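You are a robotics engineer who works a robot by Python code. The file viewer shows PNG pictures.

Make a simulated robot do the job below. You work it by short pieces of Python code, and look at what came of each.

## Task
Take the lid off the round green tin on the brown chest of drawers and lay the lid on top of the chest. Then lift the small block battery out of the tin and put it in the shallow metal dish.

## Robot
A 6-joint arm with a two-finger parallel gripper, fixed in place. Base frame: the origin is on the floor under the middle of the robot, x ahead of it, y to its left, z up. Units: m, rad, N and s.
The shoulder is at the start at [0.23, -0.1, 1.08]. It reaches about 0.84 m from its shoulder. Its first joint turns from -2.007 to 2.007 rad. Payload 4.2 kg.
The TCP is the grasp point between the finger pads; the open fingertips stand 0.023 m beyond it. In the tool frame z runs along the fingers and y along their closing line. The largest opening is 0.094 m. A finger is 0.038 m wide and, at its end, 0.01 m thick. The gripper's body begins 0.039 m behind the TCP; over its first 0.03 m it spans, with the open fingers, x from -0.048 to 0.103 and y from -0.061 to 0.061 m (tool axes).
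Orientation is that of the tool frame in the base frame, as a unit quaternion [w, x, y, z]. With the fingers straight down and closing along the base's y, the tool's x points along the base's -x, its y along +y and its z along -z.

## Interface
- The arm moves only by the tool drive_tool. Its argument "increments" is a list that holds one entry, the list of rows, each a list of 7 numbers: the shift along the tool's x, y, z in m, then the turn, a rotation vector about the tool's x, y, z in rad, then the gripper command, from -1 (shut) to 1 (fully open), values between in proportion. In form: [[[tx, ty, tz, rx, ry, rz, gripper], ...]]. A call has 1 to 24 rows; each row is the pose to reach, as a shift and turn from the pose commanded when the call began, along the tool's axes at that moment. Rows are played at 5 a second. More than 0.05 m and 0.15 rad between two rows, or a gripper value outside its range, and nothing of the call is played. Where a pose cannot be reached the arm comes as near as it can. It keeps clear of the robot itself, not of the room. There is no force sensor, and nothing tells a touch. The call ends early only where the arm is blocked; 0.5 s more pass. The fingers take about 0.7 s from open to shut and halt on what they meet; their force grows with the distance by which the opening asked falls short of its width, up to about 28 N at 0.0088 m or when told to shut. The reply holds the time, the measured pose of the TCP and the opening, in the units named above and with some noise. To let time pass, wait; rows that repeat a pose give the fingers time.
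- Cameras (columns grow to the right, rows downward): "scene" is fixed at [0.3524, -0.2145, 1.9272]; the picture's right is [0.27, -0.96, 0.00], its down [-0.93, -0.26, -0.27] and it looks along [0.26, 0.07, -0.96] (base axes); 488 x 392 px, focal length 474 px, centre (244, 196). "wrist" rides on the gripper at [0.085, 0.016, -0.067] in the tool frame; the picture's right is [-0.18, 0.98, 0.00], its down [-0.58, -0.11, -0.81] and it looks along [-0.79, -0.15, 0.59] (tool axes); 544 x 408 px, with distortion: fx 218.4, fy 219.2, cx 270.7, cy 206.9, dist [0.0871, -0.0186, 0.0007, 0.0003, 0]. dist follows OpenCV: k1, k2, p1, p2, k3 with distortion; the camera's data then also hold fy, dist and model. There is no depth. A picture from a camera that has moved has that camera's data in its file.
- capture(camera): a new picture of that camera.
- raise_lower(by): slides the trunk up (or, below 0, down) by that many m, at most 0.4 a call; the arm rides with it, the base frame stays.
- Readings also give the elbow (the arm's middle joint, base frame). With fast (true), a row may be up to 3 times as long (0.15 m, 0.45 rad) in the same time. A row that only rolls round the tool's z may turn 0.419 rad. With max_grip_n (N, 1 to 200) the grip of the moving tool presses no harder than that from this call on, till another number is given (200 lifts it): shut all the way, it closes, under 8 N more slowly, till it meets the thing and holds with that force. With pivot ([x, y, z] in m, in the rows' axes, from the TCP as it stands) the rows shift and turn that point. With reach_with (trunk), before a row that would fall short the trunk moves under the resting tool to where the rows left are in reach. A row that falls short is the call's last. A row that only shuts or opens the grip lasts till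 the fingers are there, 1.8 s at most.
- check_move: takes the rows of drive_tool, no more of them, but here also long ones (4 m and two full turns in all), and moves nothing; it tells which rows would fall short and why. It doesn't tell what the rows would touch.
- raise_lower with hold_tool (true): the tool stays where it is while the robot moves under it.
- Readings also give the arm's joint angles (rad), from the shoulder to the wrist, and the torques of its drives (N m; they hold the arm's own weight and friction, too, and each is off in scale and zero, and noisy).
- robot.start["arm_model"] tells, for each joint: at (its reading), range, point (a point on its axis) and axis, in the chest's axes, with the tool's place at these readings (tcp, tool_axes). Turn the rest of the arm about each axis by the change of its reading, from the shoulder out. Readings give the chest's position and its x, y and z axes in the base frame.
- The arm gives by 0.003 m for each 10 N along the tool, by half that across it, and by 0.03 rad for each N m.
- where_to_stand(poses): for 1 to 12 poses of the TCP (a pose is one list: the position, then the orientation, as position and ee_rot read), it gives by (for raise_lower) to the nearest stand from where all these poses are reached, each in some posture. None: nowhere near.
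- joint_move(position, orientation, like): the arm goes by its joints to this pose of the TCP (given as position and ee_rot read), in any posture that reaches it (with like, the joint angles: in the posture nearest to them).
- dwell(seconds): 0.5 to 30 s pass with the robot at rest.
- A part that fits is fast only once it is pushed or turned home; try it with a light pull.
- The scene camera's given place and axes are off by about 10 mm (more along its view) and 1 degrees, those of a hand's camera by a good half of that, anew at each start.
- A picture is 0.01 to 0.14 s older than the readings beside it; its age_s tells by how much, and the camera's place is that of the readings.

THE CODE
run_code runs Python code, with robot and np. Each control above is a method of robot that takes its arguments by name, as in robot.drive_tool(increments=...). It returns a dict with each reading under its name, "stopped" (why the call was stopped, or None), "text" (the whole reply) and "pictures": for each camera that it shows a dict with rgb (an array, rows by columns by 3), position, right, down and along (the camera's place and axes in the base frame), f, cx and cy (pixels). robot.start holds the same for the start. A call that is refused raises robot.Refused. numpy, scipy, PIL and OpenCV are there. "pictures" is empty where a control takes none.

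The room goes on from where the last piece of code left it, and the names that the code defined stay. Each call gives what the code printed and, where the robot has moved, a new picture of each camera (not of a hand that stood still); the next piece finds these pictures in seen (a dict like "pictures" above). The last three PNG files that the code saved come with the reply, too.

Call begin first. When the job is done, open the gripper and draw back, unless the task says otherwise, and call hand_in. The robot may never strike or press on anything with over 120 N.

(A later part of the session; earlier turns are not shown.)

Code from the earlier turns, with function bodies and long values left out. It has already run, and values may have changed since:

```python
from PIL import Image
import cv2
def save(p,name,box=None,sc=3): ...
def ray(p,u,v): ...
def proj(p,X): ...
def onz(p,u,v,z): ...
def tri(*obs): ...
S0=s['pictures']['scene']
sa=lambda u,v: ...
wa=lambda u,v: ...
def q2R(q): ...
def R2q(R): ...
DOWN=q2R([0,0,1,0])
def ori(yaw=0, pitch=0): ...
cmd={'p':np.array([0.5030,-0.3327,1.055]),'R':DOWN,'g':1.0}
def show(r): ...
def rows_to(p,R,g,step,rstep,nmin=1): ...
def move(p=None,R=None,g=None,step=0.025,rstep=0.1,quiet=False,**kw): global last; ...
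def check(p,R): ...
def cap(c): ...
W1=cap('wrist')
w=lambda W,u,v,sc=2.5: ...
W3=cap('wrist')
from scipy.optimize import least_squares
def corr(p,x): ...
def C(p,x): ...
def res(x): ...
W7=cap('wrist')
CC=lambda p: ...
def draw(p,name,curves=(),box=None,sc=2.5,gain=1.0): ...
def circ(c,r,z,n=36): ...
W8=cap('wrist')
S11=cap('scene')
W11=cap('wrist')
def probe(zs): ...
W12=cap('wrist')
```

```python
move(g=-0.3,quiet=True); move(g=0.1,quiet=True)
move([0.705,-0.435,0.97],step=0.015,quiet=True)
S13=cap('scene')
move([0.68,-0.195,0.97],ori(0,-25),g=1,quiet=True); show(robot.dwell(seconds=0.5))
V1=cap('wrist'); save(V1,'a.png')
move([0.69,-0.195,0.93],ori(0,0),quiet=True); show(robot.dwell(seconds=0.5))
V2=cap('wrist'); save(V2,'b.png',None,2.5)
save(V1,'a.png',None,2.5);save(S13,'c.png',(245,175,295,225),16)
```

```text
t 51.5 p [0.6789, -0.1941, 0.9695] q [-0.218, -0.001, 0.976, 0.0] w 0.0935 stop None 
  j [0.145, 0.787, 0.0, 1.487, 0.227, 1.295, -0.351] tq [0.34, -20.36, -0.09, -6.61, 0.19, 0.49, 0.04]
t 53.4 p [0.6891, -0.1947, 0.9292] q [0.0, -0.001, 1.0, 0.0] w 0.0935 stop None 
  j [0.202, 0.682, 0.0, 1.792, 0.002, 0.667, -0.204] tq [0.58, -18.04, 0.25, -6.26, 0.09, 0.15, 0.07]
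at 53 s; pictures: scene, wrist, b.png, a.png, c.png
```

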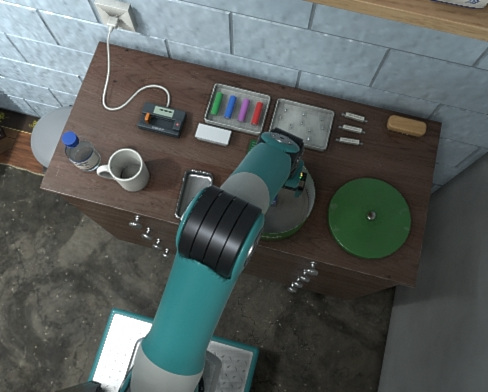

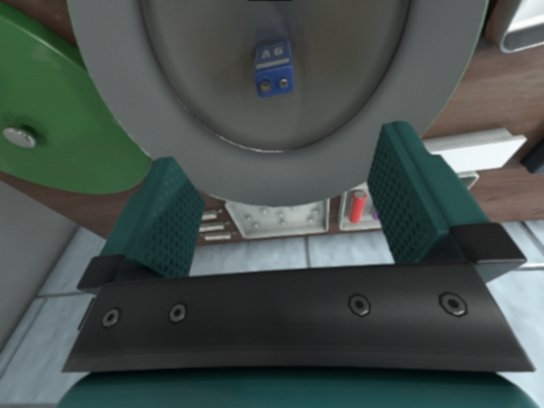

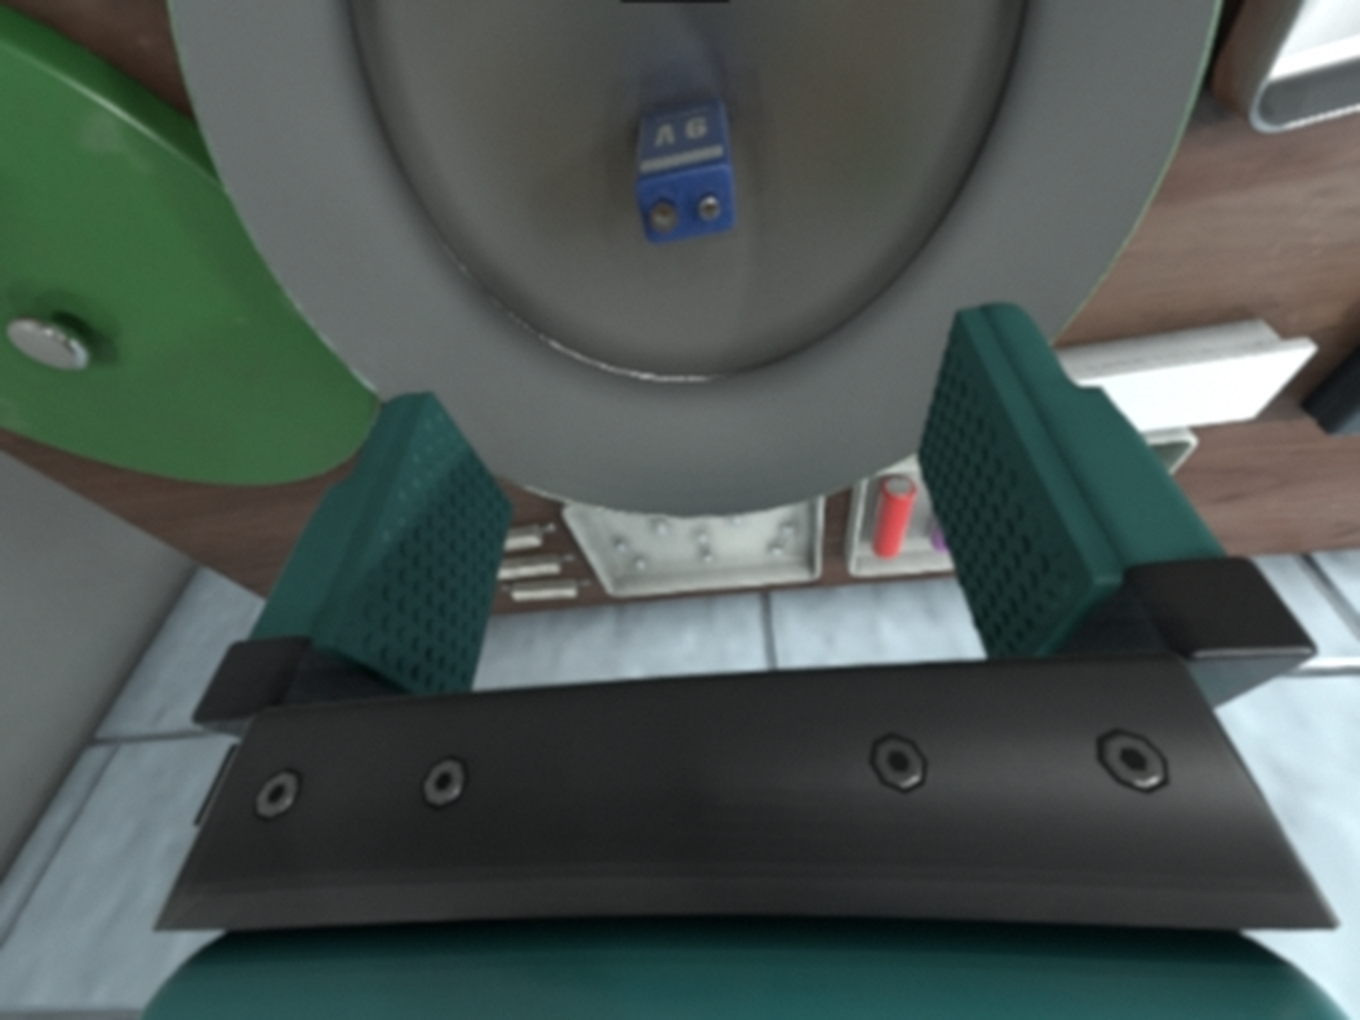

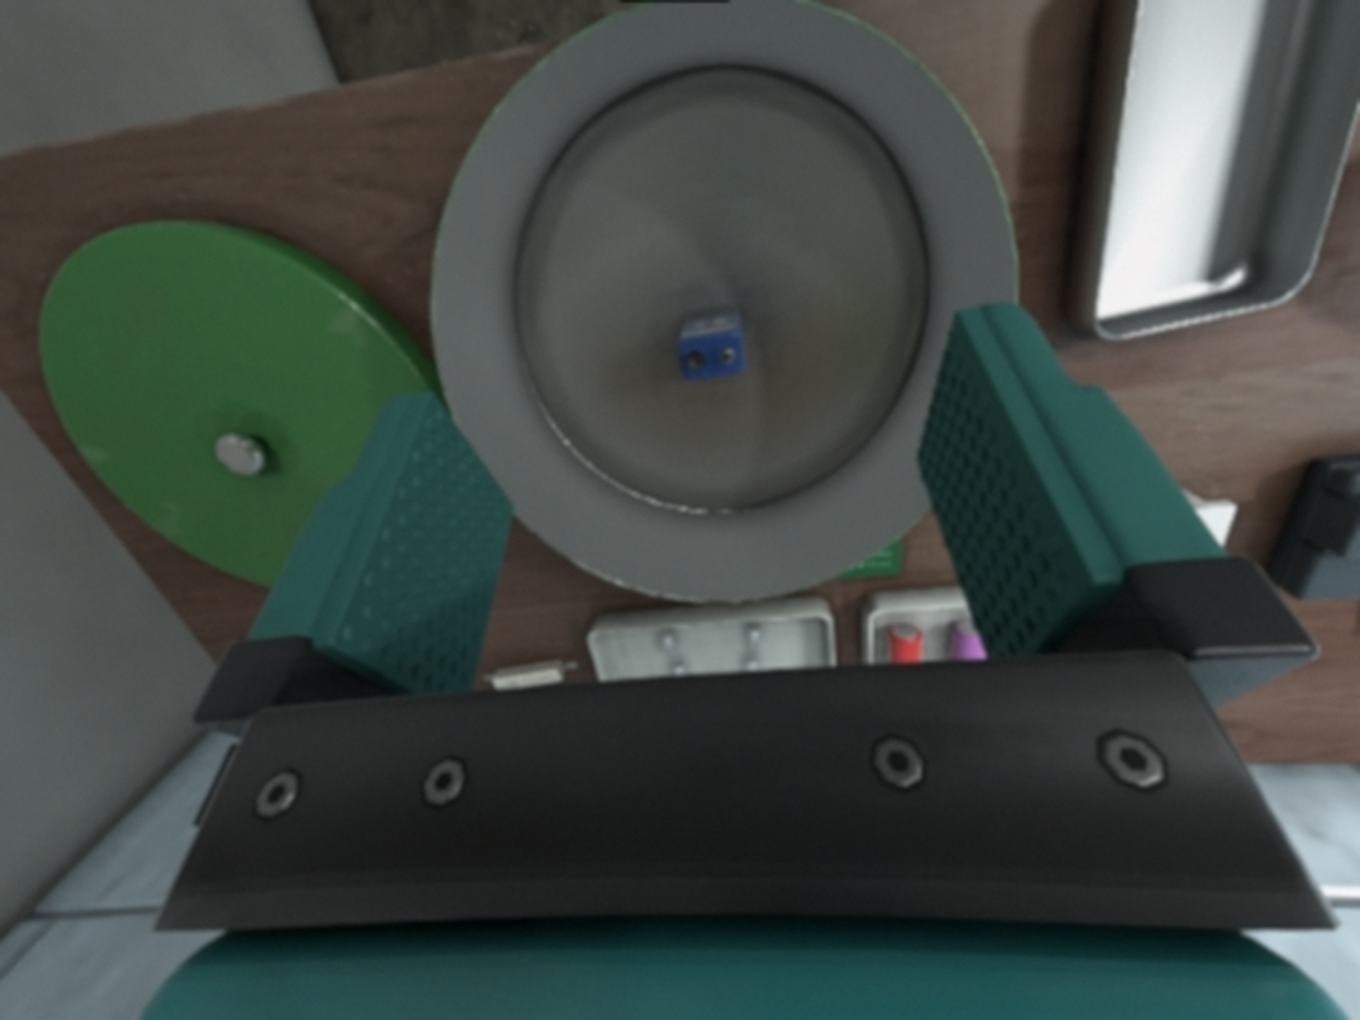

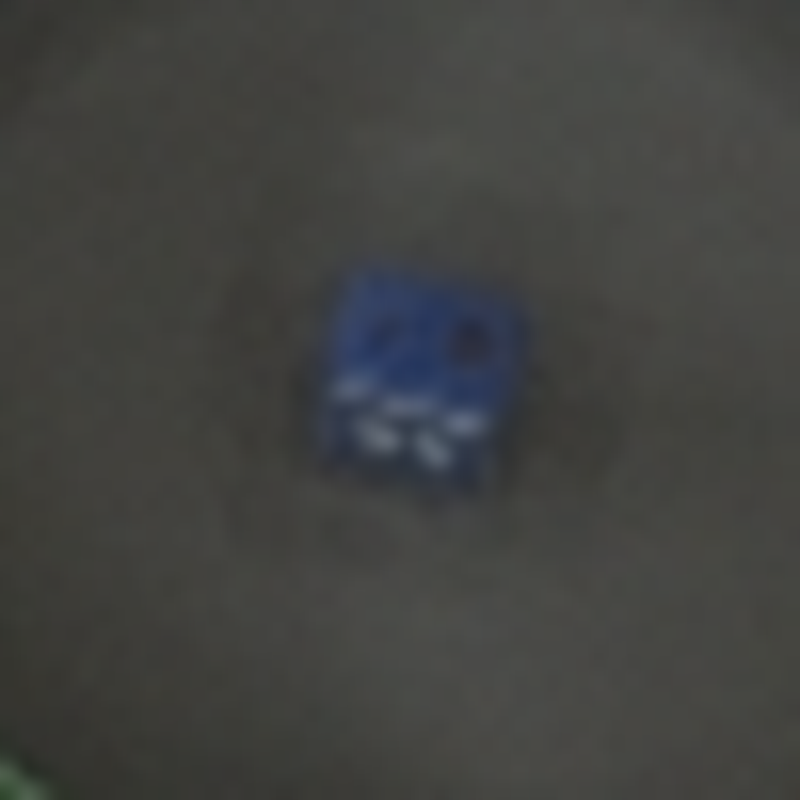

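```python
def cw(W,u,v): return (CC(W),u/2.5-.5,v/2.5-.5)
for n,a,b in [('big',(695,360),(663,215)),('small',(727,355),(709,207)),('c1',(684,381),(650,243)),('c2',(745,373),(736,228)),('c3',(679,341),(637,182)),('c4',(742,331),(731,162))]:
    print(n,tri(cw(V1,*a),cw(V2,*b)),onz(*cw(V2,*b),0.826),onz(*cw(V1,*a),0.826))
print('base',onz(*cw(V2,643,110),0.781),onz(*cw(V2,722,98),0.781))
rm=[cw(V1,431,300),cw(V1,1019,270),cw(V1,720,603),cw(V1,550,52),cw(V1,900,50),cw(V2,170,0),cw(V2,690,515),cw(V2,1220,0),cw(V2,378,395),cw(V2,1060,335)]
o2=least_squares(lambda x:[np.linalg.norm(onz(*a,x[2])[:2]-x[:2])-x[3] for a in rm],[0.68,-0.19,0.86,0.095]);print('rim',o2.x,o2.fun)
# dish rim corners
print(tri(cw(V1,1103,335),cw(V2,1262,125),cw(W3,1090,190),cw(W8,1252,155),cw(W7,1062,362)))
for z in (0.80,0.805):
  print(z,[onz(*cw(W1,*uv),z) for uv in [(1030,80),(1208,33),(1102,295)]],[onz(*cw(W7,*uv),z) for uv in [(1062,362),(1238,325),(1080,28)]])
```

```text
big (array([ 0.6826, -0.2024,  0.8305]), [0.0001, 0.0001]) [ 0.6847 -0.203   0.826 ] [ 0.6837 -0.2026  0.826 ]
small (array([ 0.6824, -0.1895,  0.8316]), [0.0002, 0.0002]) [ 0.685  -0.1898  0.826 ] [ 0.6837 -0.1894  0.826 ]
c1 (array([ 0.6914, -0.2083,  0.8265]), [0.0001, 0.0001]) [ 0.6917 -0.2083  0.826 ] [ 0.6915 -0.2085  0.826 ]
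c2 (array([ 0.6919, -0.1828,  0.8262]), [0.0, 0.0]) [ 0.692  -0.1828  0.826 ] [ 0.692  -0.1829  0.826 ]
c3 (array([ 0.6752, -0.2081,  0.8264]), [0.0001, 0.0001]) [ 0.6753 -0.2082  0.826 ] [ 0.6753 -0.208   0.826 ]
c4 (array([ 0.6755, -0.1826,  0.8253]), [0.0001, 0.0001]) [ 0.6752 -0.1827  0.826 ] [ 0.6753 -0.1824  0.826 ]
base [ 0.6747 -0.2079  0.781 ] [ 0.6761 -0.1832  0.781 ]
rim [ 0.6836 -0.1955  0.8622  0.0982] [-0.0003 -0.      0.0001  0.0001 -0.0009  0.0004 -0.0012  0.0001  0.0007  0.0011]
(array([ 0.7045, -0.0409,  0.8087]), [0.0007, 0.0014, 0.001, 0.0009, 0.0006])
0.8 [array([ 0.587 , -0.0463,  0.8   ]), array([0.5857, 0.0172, 0.8   ]), array([0.7027, 0.0274, 0.8   ])] [array([ 0.7071, -0.0367,  0.8   ]), array([0.7026, 0.0279, 0.8   ]), array([ 0.5876, -0.0474,  0.8   ])]
0.805 [array([ 0.585 , -0.0485,  0.805 ]), array([0.5838, 0.014 , 0.805 ]), array([0.6988, 0.0239, 0.805 ])] [array([ 0.7059, -0.0393,  0.805 ]), array([0.7015, 0.0242, 0.805 ]), array([ 0.5886, -0.0497,  0.805 ])]
at 53 s; pictures: none, as the robot has not moved
```

```python
B=np.array([0.6835,-0.1955])
move([0.6835,-0.1962,0.88],g=0.1,step=0.012); 
move([0.6835,-0.1962,0.8345],step=0.007); show(robot.dwell(seconds=0.5))
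V3=cap('wrist')
def rect(c,a,b,z): return [[c[0]+i*a,c[1]+j*b,z] for i in(-1,1) for j in(-1,1)]
draw(V3,'a.png',[rect(B,.0083,.013,.826)],gain=1.4)
```

```text
t 54.7 p [0.6837, -0.1953, 0.8772] q [0.0, -0.001, 1.0, 0.0] w 0.0516 stop None 
  j [0.209, 0.782, 0.0, 1.819, 0.002, 0.541, -0.211] tq [0.54, -19.56, -0.01, -5.1, 0.01, -0.01, 0.0]
t 56.5 p [0.6839, -0.1969, 0.8333] q [0.0, -0.001, 1.0, 0.0] w 0.0516 stop None 
  j [0.209, 0.887, 0.0, 1.799, 0.002, 0.456, -0.211] tq [-0.02, -20.0, 0.33, -4.63, 0.05, 0.0, 0.05]
t 57.0 p [0.6838, -0.1969, 0.8333] q [0.0, -0.001, 1.0, 0.0] w 0.0516 stop None 
  j [0.209, 0.887, 0.0, 1.799, 0.002, 0.456, -0.211] tq [-0.09, -19.92, 0.02, -4.51, 0.07, 0.04, 0.04]
at 57 s; pictures: scene, wrist, a.png
```

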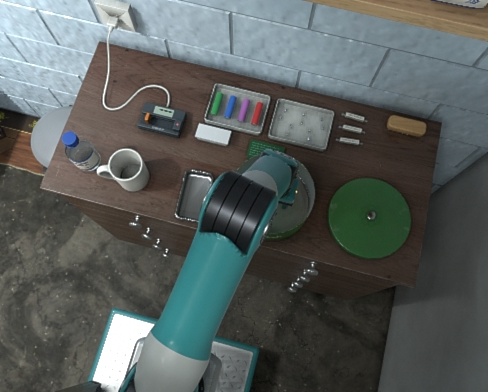

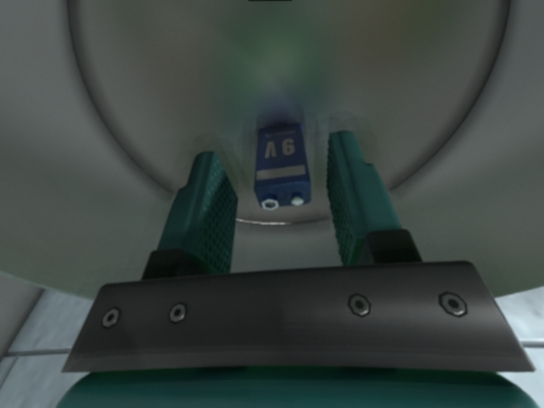

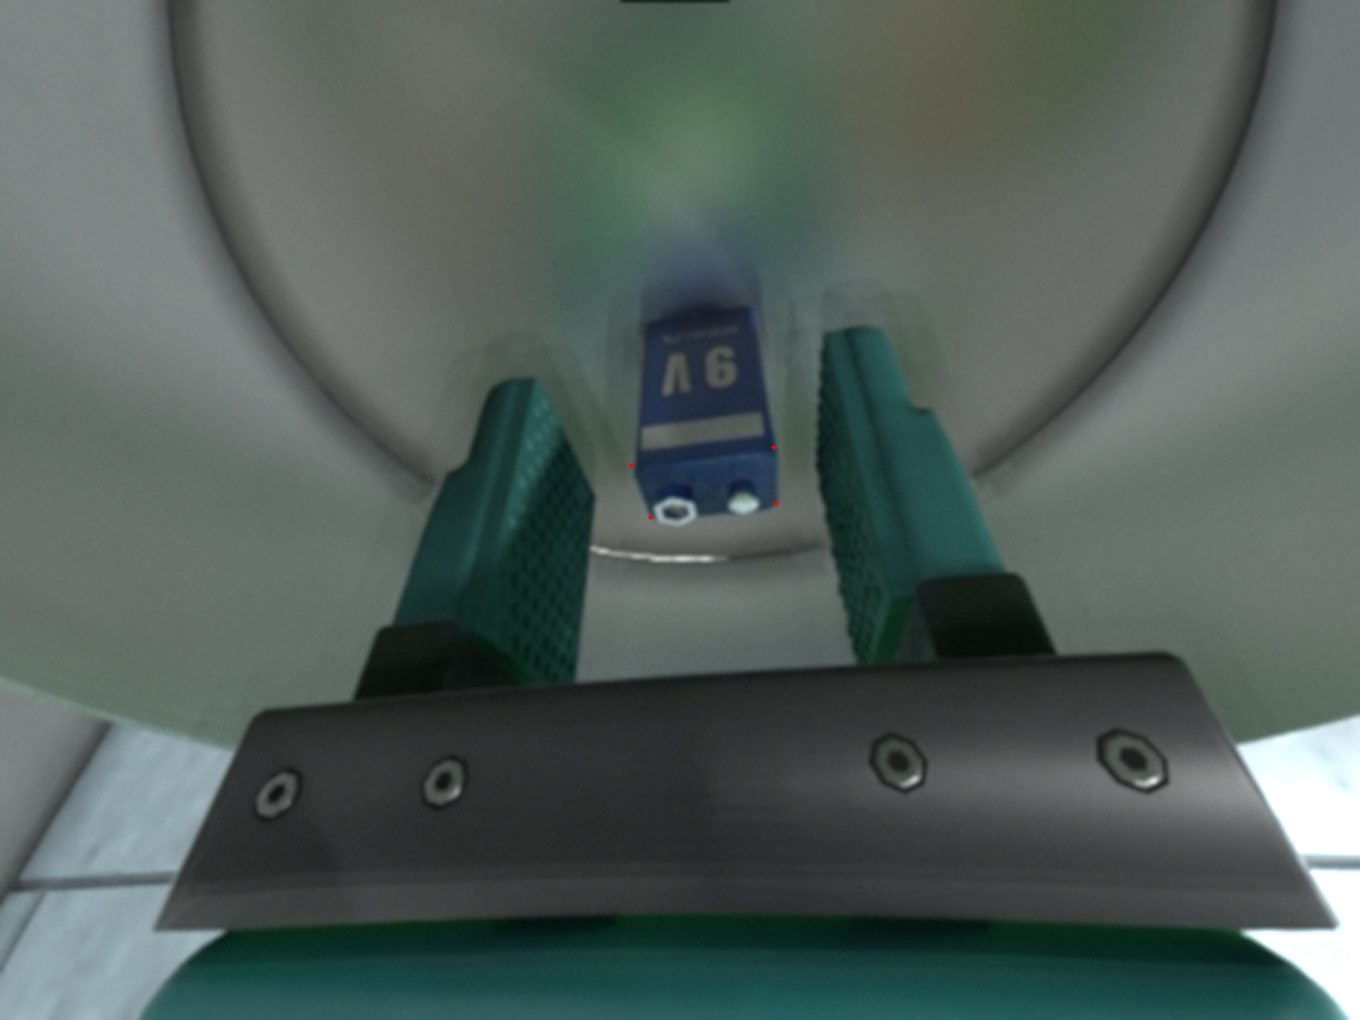

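```python
move([0.6835,-0.1945,0.8335],quiet=True)
move(g=-0.3,quiet=True)
move(g=-1,max_grip_n=15); rg=robot.dwell(seconds=0.7); show(rg)
V4=cap('wrist')
move([0.6835,-0.1945,0.86],step=0.006,quiet=True)
move([0.6835,-0.1945,0.96],step=0.015); show(robot.dwell(seconds=0.5))
V5=cap('wrist'); Image.fromarray(np.hstack([V4['rgb'][60:280,180:380],V5['rgb'][60:280,180:380]])).resize((1600,880),Image.LANCZOS).save('a.png')
```

```text
t 59.2 p [0.6842, -0.1943, 0.8315] q [0.0, -0.001, 1.0, 0.0] w 0.0263 stop None 
  j [0.206, 0.89, 0.0, 1.799, 0.002, 0.452, -0.208] tq [0.65, -20.08, -0.05, -4.94, -0.05, 0.1, 0.0]
t 59.9 p [0.6843, -0.1944, 0.8315] q [0.0, -0.001, 1.0, 0.0] w 0.0262 stop None 
  j [0.206, 0.89, 0.0, 1.799, 0.002, 0.452, -0.208] tq [0.29, -20.0, 0.21, -4.79, 0.01, 0.02, 0.06]
t 63.1 p [0.6836, -0.1945, 0.9599] q [0.0, -0.001, 1.0, 0.0] w 0.0262 stop None 
  j [0.206, 0.611, 0.0, 1.806, 0.002, 0.723, -0.208] tq [0.09, -17.57, 0.12, -6.33, 0.04, 0.02, 0.07]
t 63.6 p [0.6838, -0.1946, 0.9598] q [0.0, -0.001, 1.0, 0.0] w 0.0262 stop None 
  j [0.206, 0.613, 0.0, 1.805, 0.002, 0.724, -0.208] tq [0.09, -17.63, 0.13, -6.09, 0.06, -0.04, 0.07]
at 64 s; pictures: scene, wrist, a.png
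```

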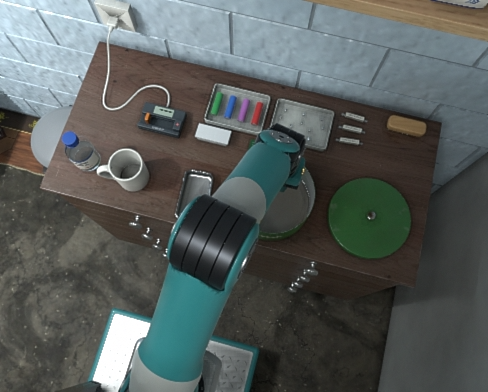

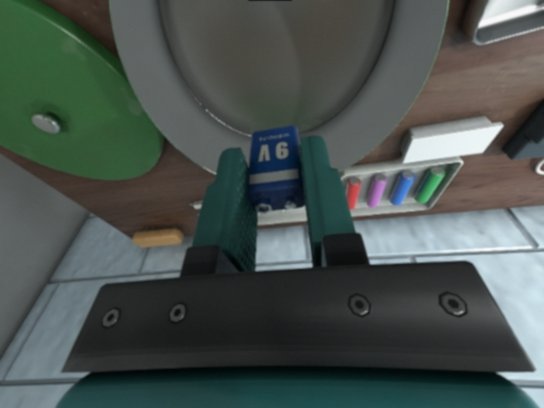

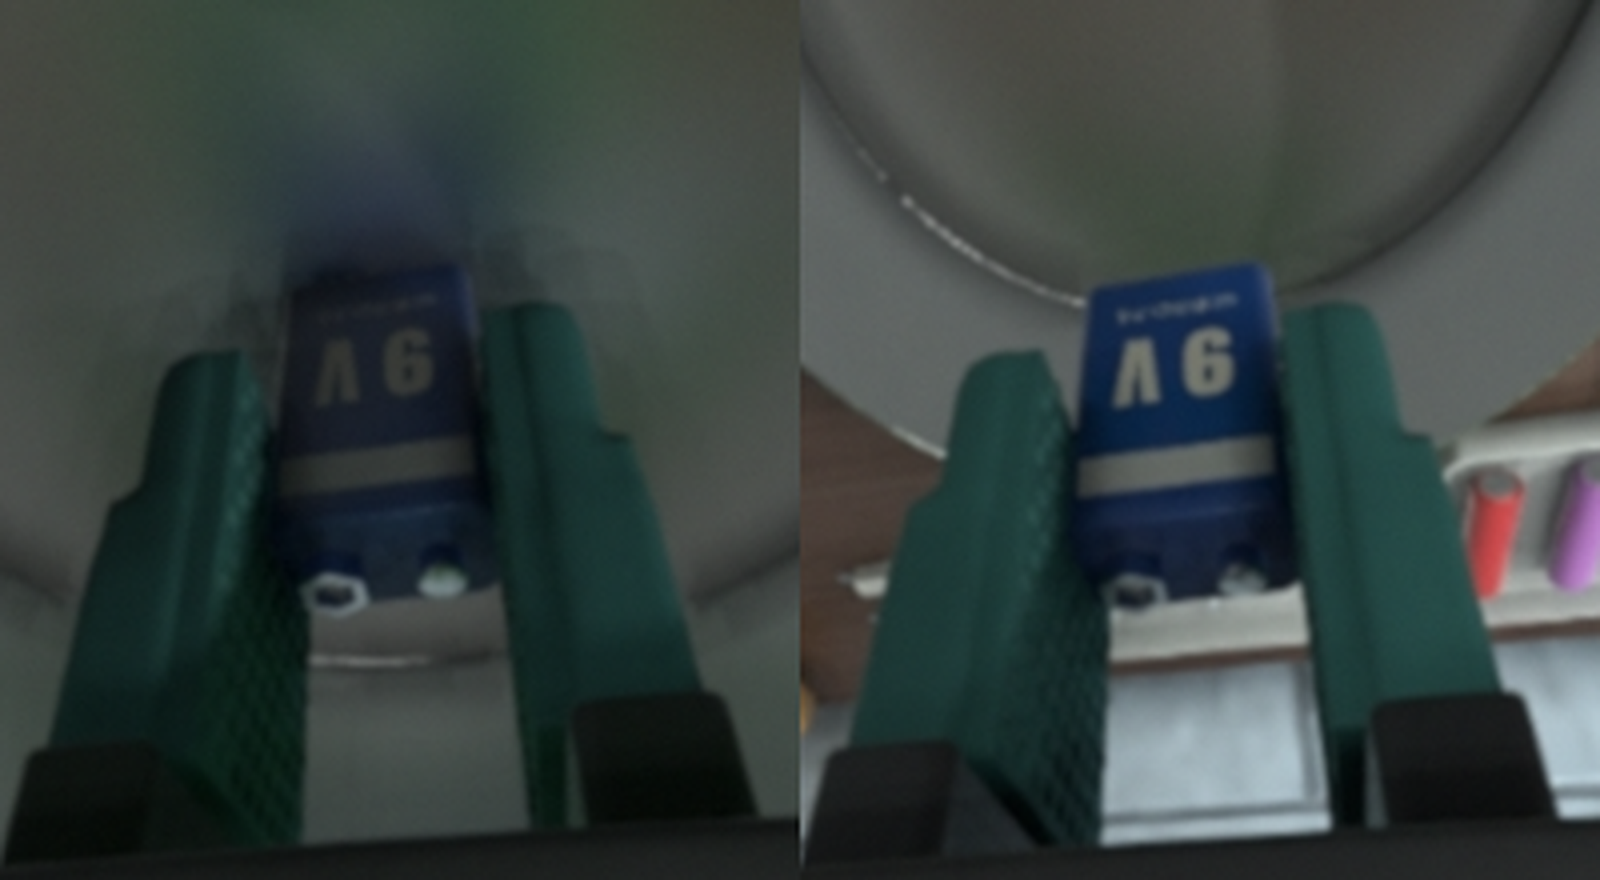

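```python
D=np.array([0.647,-0.0145])
move([*D,0.96],step=0.02,quiet=True)
move([*D,0.875],step=0.015); show(robot.dwell(seconds=0.5))
V6=cap('wrist')
draw(V6,'a.png',[rect(D,.0083,.013,.781),rect(D,.06,.033,.808)],gain=1.2)
draw(S13,'b.png',[rect(D,.0083,.013,.781),rect(D,.06,.033,.808)],(160,155,240,235),10)
```

```text
t 67.6 p [0.6461, -0.0178, 0.8744] q [0.0, -0.001, 1.0, 0.0] w 0.0262 stop None 
  j [-0.201, 0.73, 0.0, 1.974, 0.002, 0.44, 0.197] tq [0.45, -18.49, -0.09, -4.28, -0.05, 0.12, 0.06]
t 68.1 p [0.646, -0.0178, 0.8747] q [0.0, -0.001, 1.0, 0.0] w 0.0262 stop None 
  j [-0.201, 0.728, 0.0, 1.974, 0.002, 0.44, 0.197] tq [0.68, -18.31, -0.22, -4.41, 0.01, 0.06, 0.05]
at 68 s; pictures: scene, wrist, a.png, b.png
```

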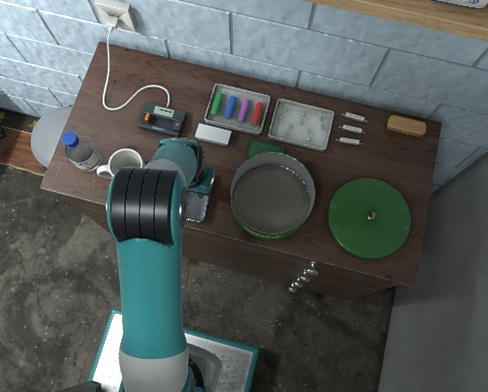

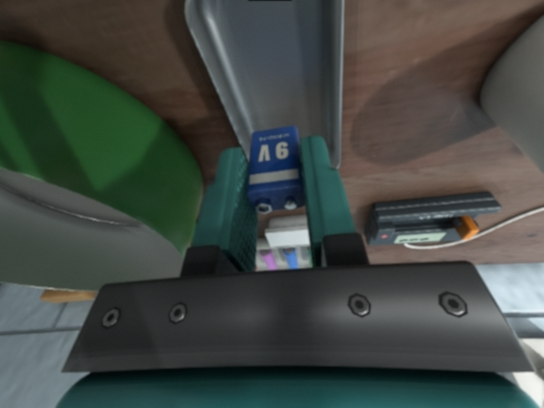

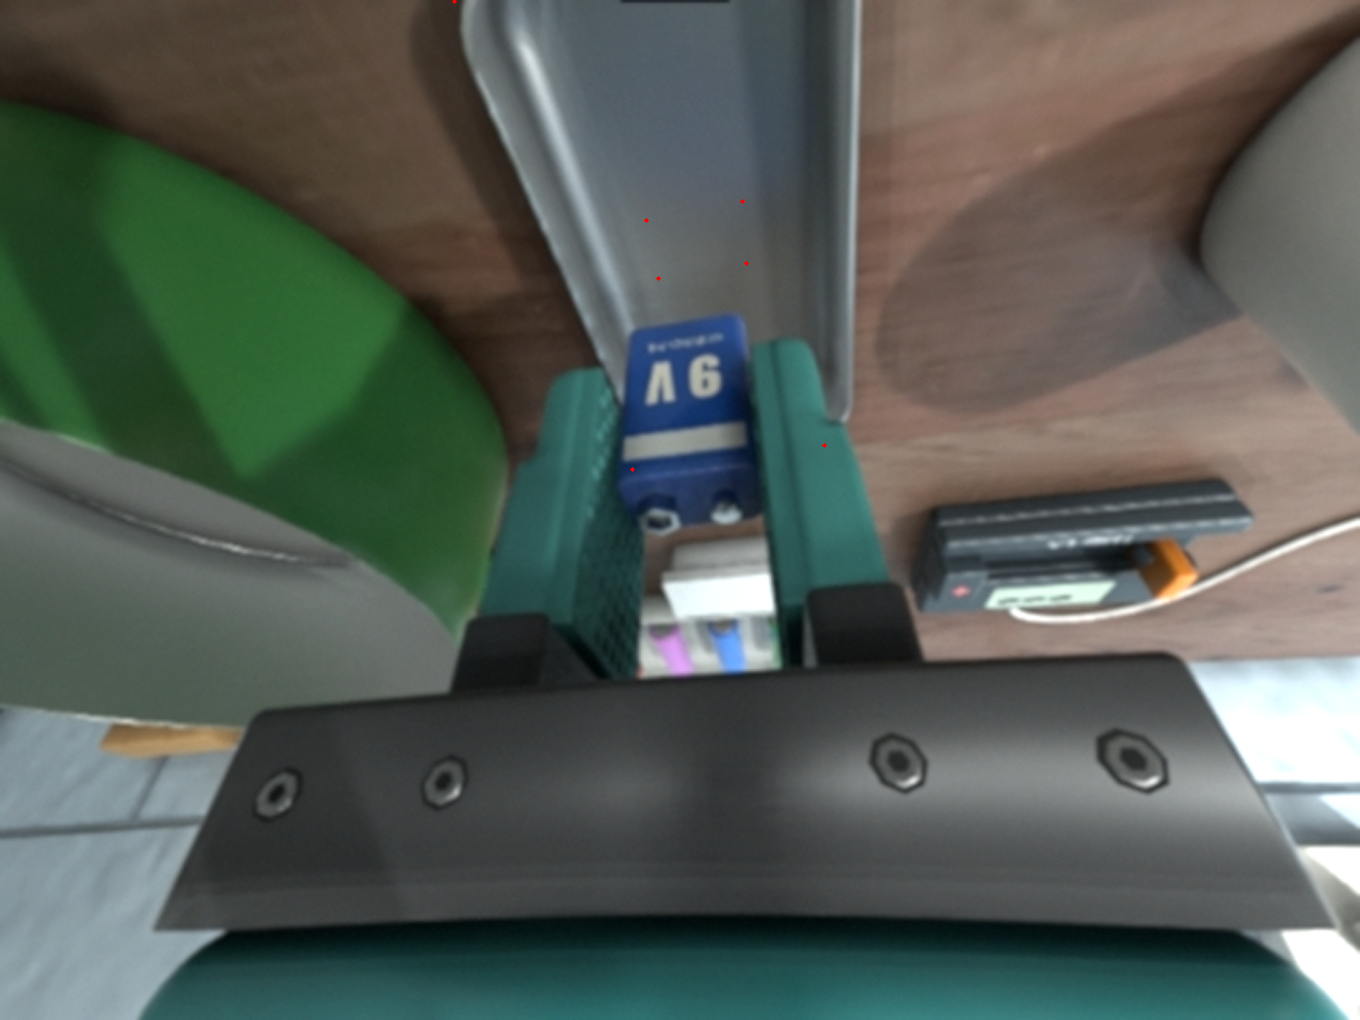

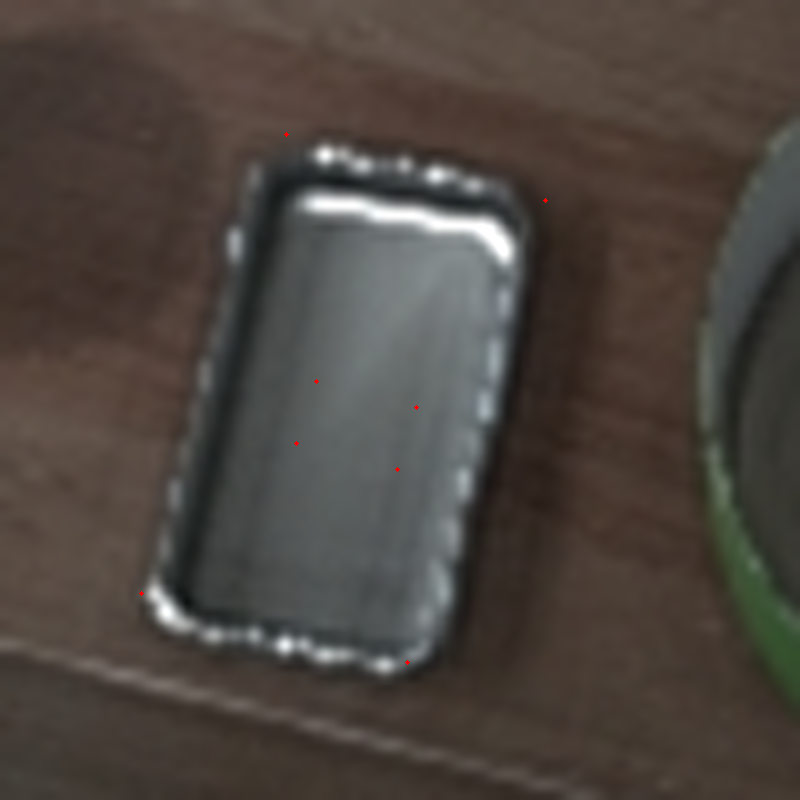

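```python
move([0.645,-0.011,0.845],step=0.008,quiet=True)
def avg(n=3): 
    rs=[robot.dwell(seconds=0.5) for _ in range(n)]
    return np.mean([r['position'] for r in rs],0),np.mean([r['joint torques'] for r in rs],0)
p0,t0=avg();print(p0,t0)
for z in [0.839,0.836,0.8345,0.833,0.8315,0.830,0.8285]:
    move([0.645,-0.011,z],step=0.004,quiet=True); p,t=avg(); print(z,p,t)
    if t[1]>t0[1]+0.7 and t[3]>t0[3]+0.4: print('touch'); break
V7=cap('wrist');save(V7,'a.png',(150,40,410,280),5)
```

```text
[ 0.6456 -0.0114  0.8444] [  0.1133 -18.7067  -0.21    -4.3533   0.0267   0.04     0.0167]
0.839 [ 0.646  -0.0117  0.8384] [  0.26   -18.5      0.14    -4.       0.04     0.0333   0.0433]
0.836 [ 0.645  -0.0113  0.8353] [  0.0067 -18.7333   0.0367  -3.99     0.0233   0.0467   0.0367]
0.8345 [ 0.6462 -0.012   0.8352] [  0.2067 -18.48     0.0533  -4.1833   0.0033   0.03     0.03  ]
0.833 [ 0.646  -0.0112  0.8331] [  0.2667 -18.5433   0.29    -3.8933   0.0033   0.0567   0.0467]
0.8315 [ 0.6456 -0.0113  0.8324] [  0.1033 -18.3533   0.0433  -4.0633   0.0333   0.0133   0.04  ]
0.83 [ 0.6456 -0.0113  0.8324] [  0.1767 -17.4133   0.2167  -3.8267   0.0167  -0.03     0.0367]
touch
at 83 s; pictures: scene, wrist, a.png
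```

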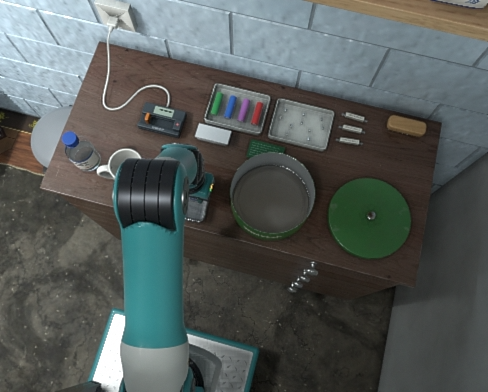

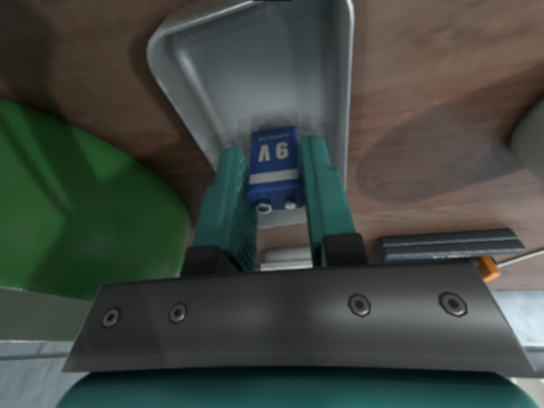

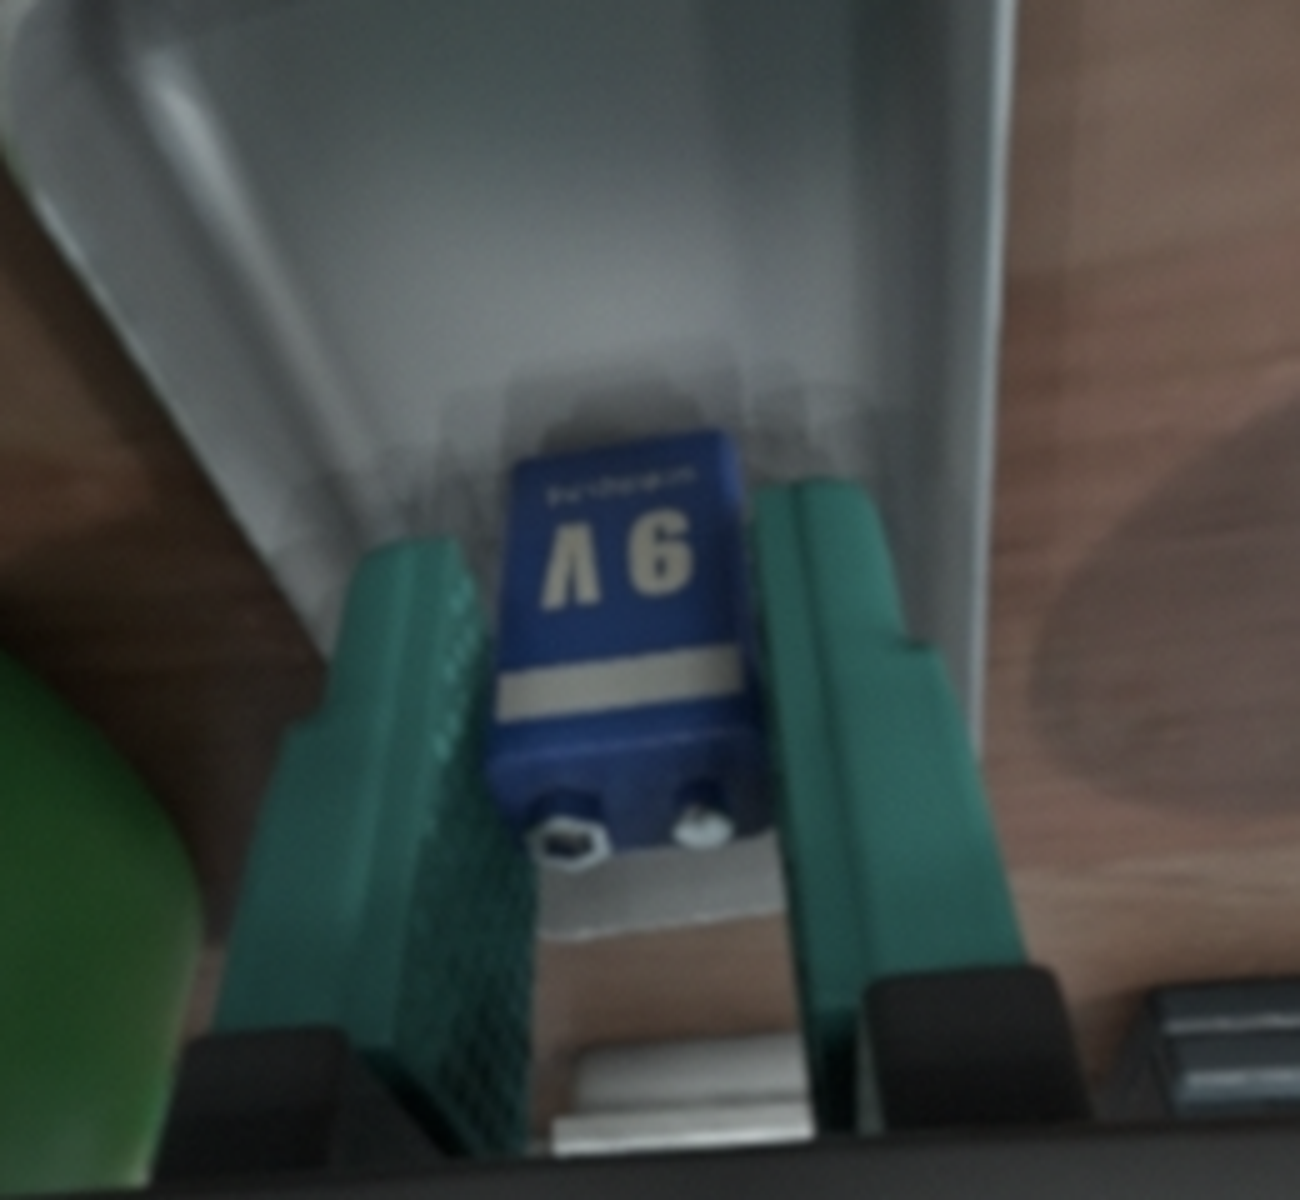

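```python
move([0.645,-0.011,0.831],quiet=True)
move(g=-0.35,quiet=True); move(g=-0.17); robot.dwell(seconds=0.5)
move([0.645,-0.011,0.87],step=0.007,quiet=True)
move([0.645,-0.011,0.97],step=0.02,quiet=True)
move(g=1,quiet=True,max_grip_n=200)
V8=cap('wrist')
move([0.62,-0.05,1.04],quiet=True)
move([0.50,-0.30,1.055]); robot.dwell(seconds=2)
SF=cap('scene')
save(V8,'a.png',None,2.5);save(SF,'b.png',(30,20,460,310),3.5)
d=np.abs(cv2.GaussianBlur(SF['rgb'].astype(float),(0,0),.8)-cv2.GaussianBlur(S0['rgb'].astype(float),(0,0),.8))
save({'rgb':np.clip(d*4,0,255).astype(np.uint8)},'c.png',(30,20,460,310),2.5)
```

```text
t 84.4 p [0.6454, -0.0102, 0.8302] q [0.0, -0.001, 1.0, 0.001] w 0.0388 stop None 
  j [-0.213, 0.84, 0.0, 1.953, 0.0, 0.349, 0.211] tq [0.19, -18.23, -0.18, -4.22, 0.07, 0.1, 0.05]
t 92.7 p [0.5008, -0.3015, 1.0544] q [0.0, -0.002, 1.0, 0.001] w 0.0937 stop None 
  j [0.641, 0.15, 0.0, 2.189, -0.002, 0.803, -0.642] tq [-0.16, -10.69, 0.32, -6.24, 0.1, -0.06, 0.08]
at 95 s; pictures: scene, wrist, a.png, b.png, c.png
```

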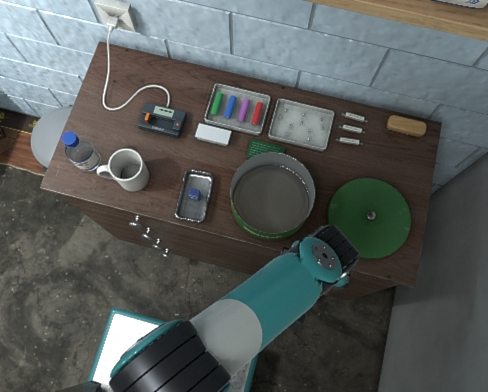

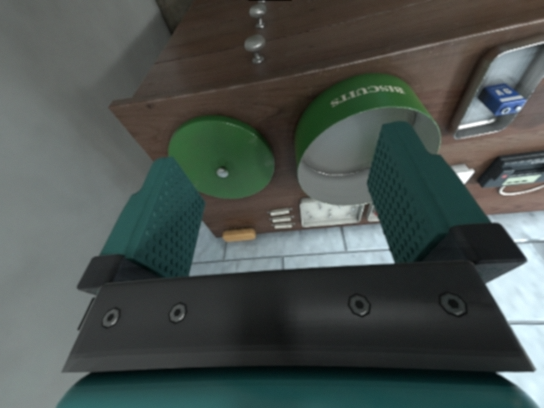

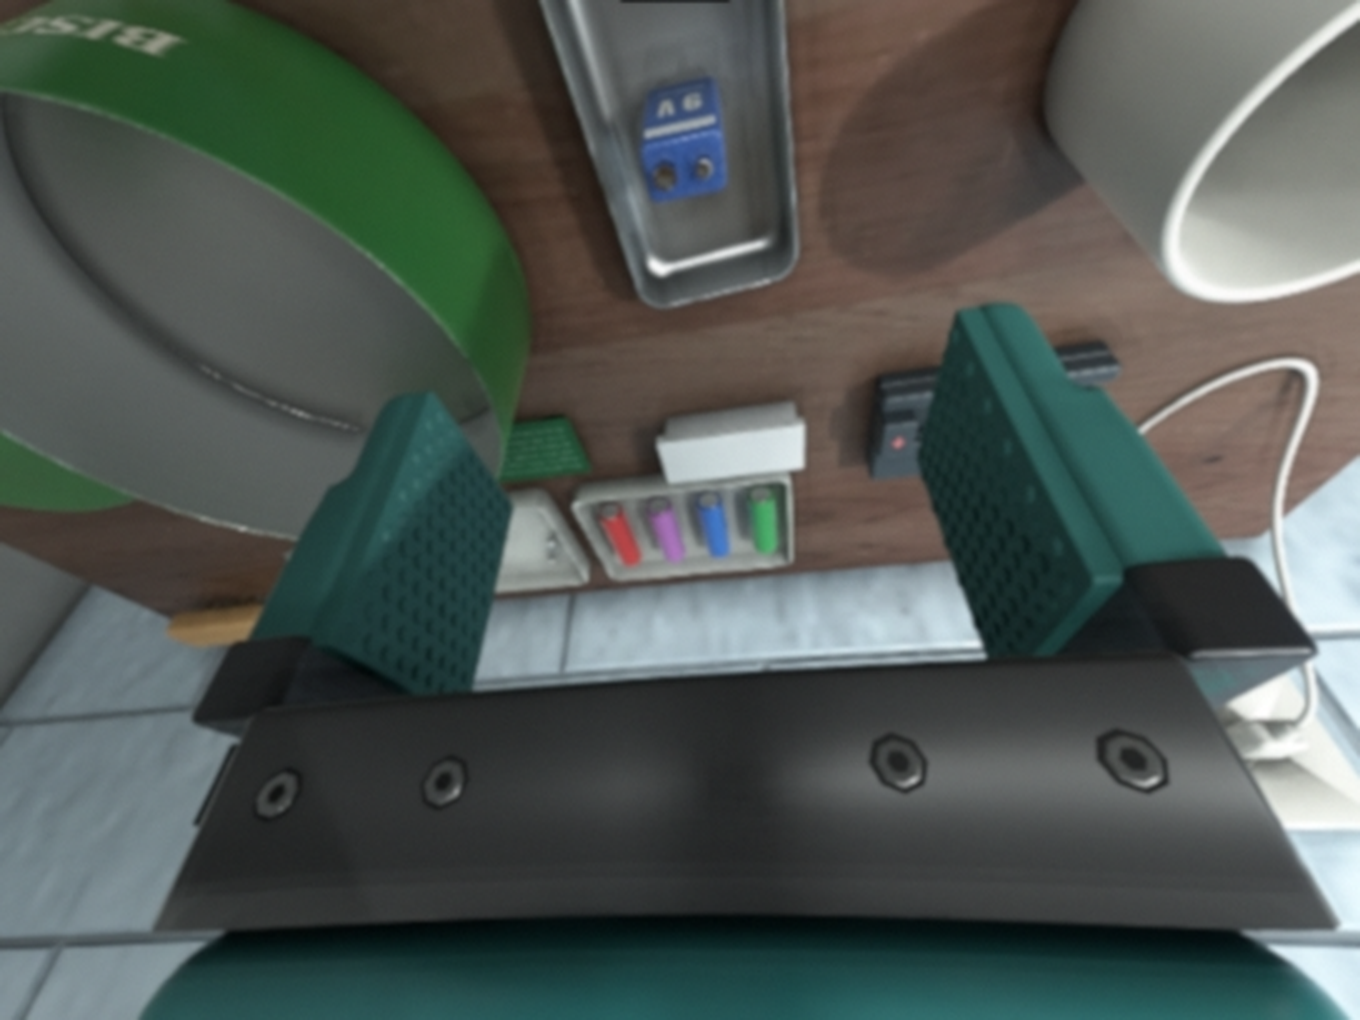

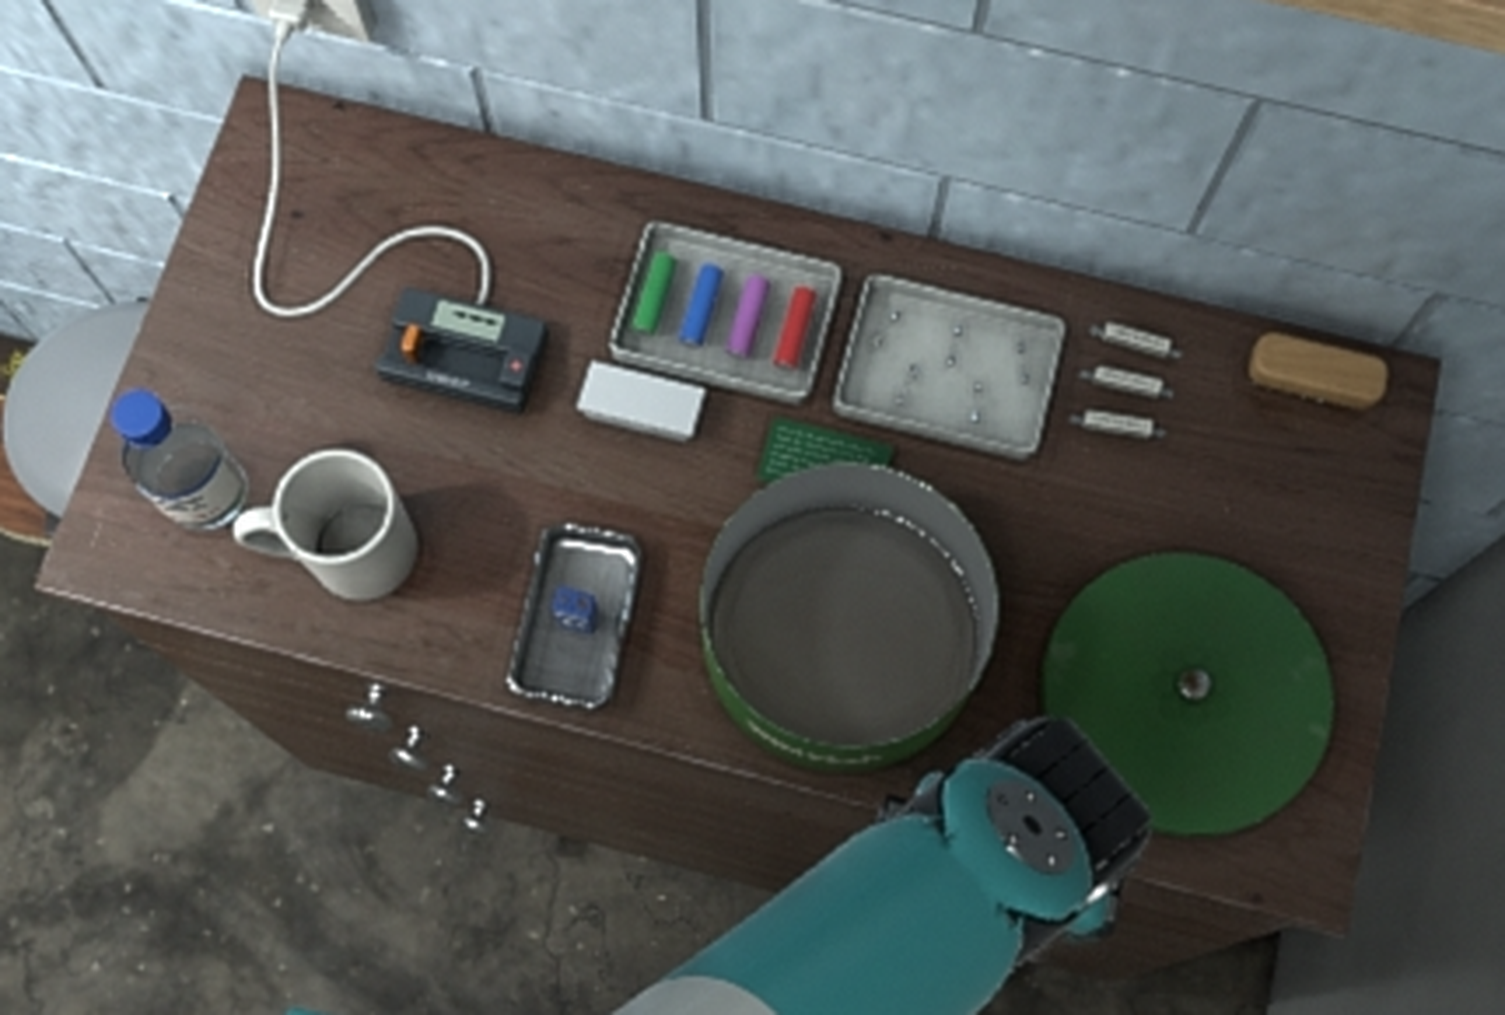

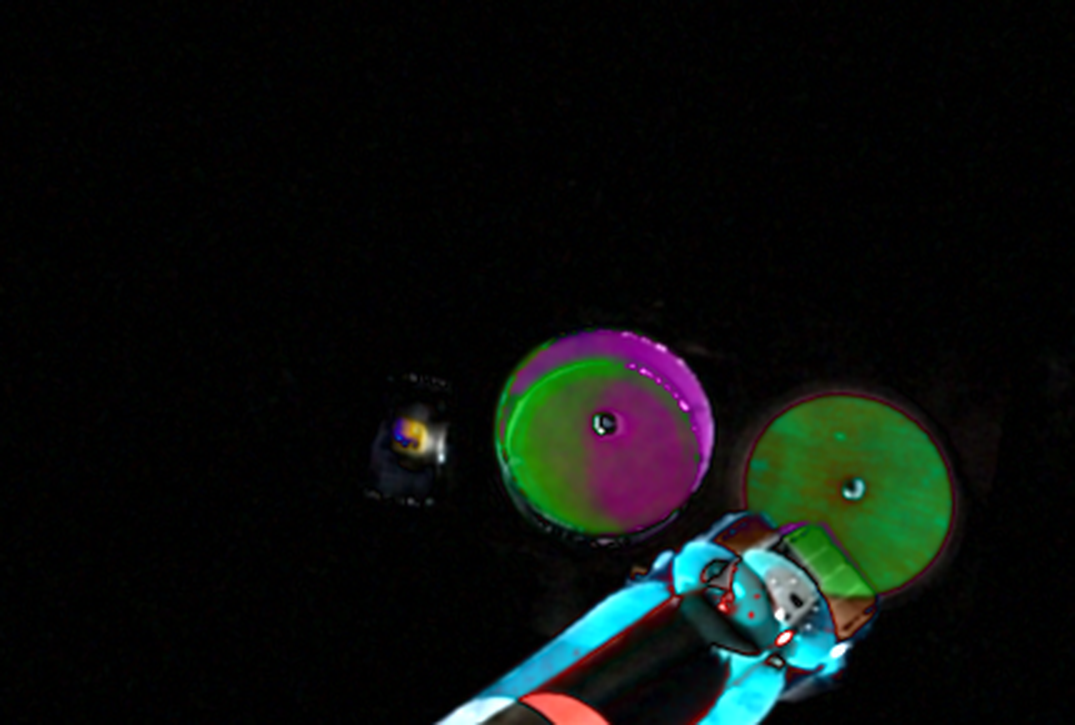

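Request:
hand_in()

```text
Handed in.
```

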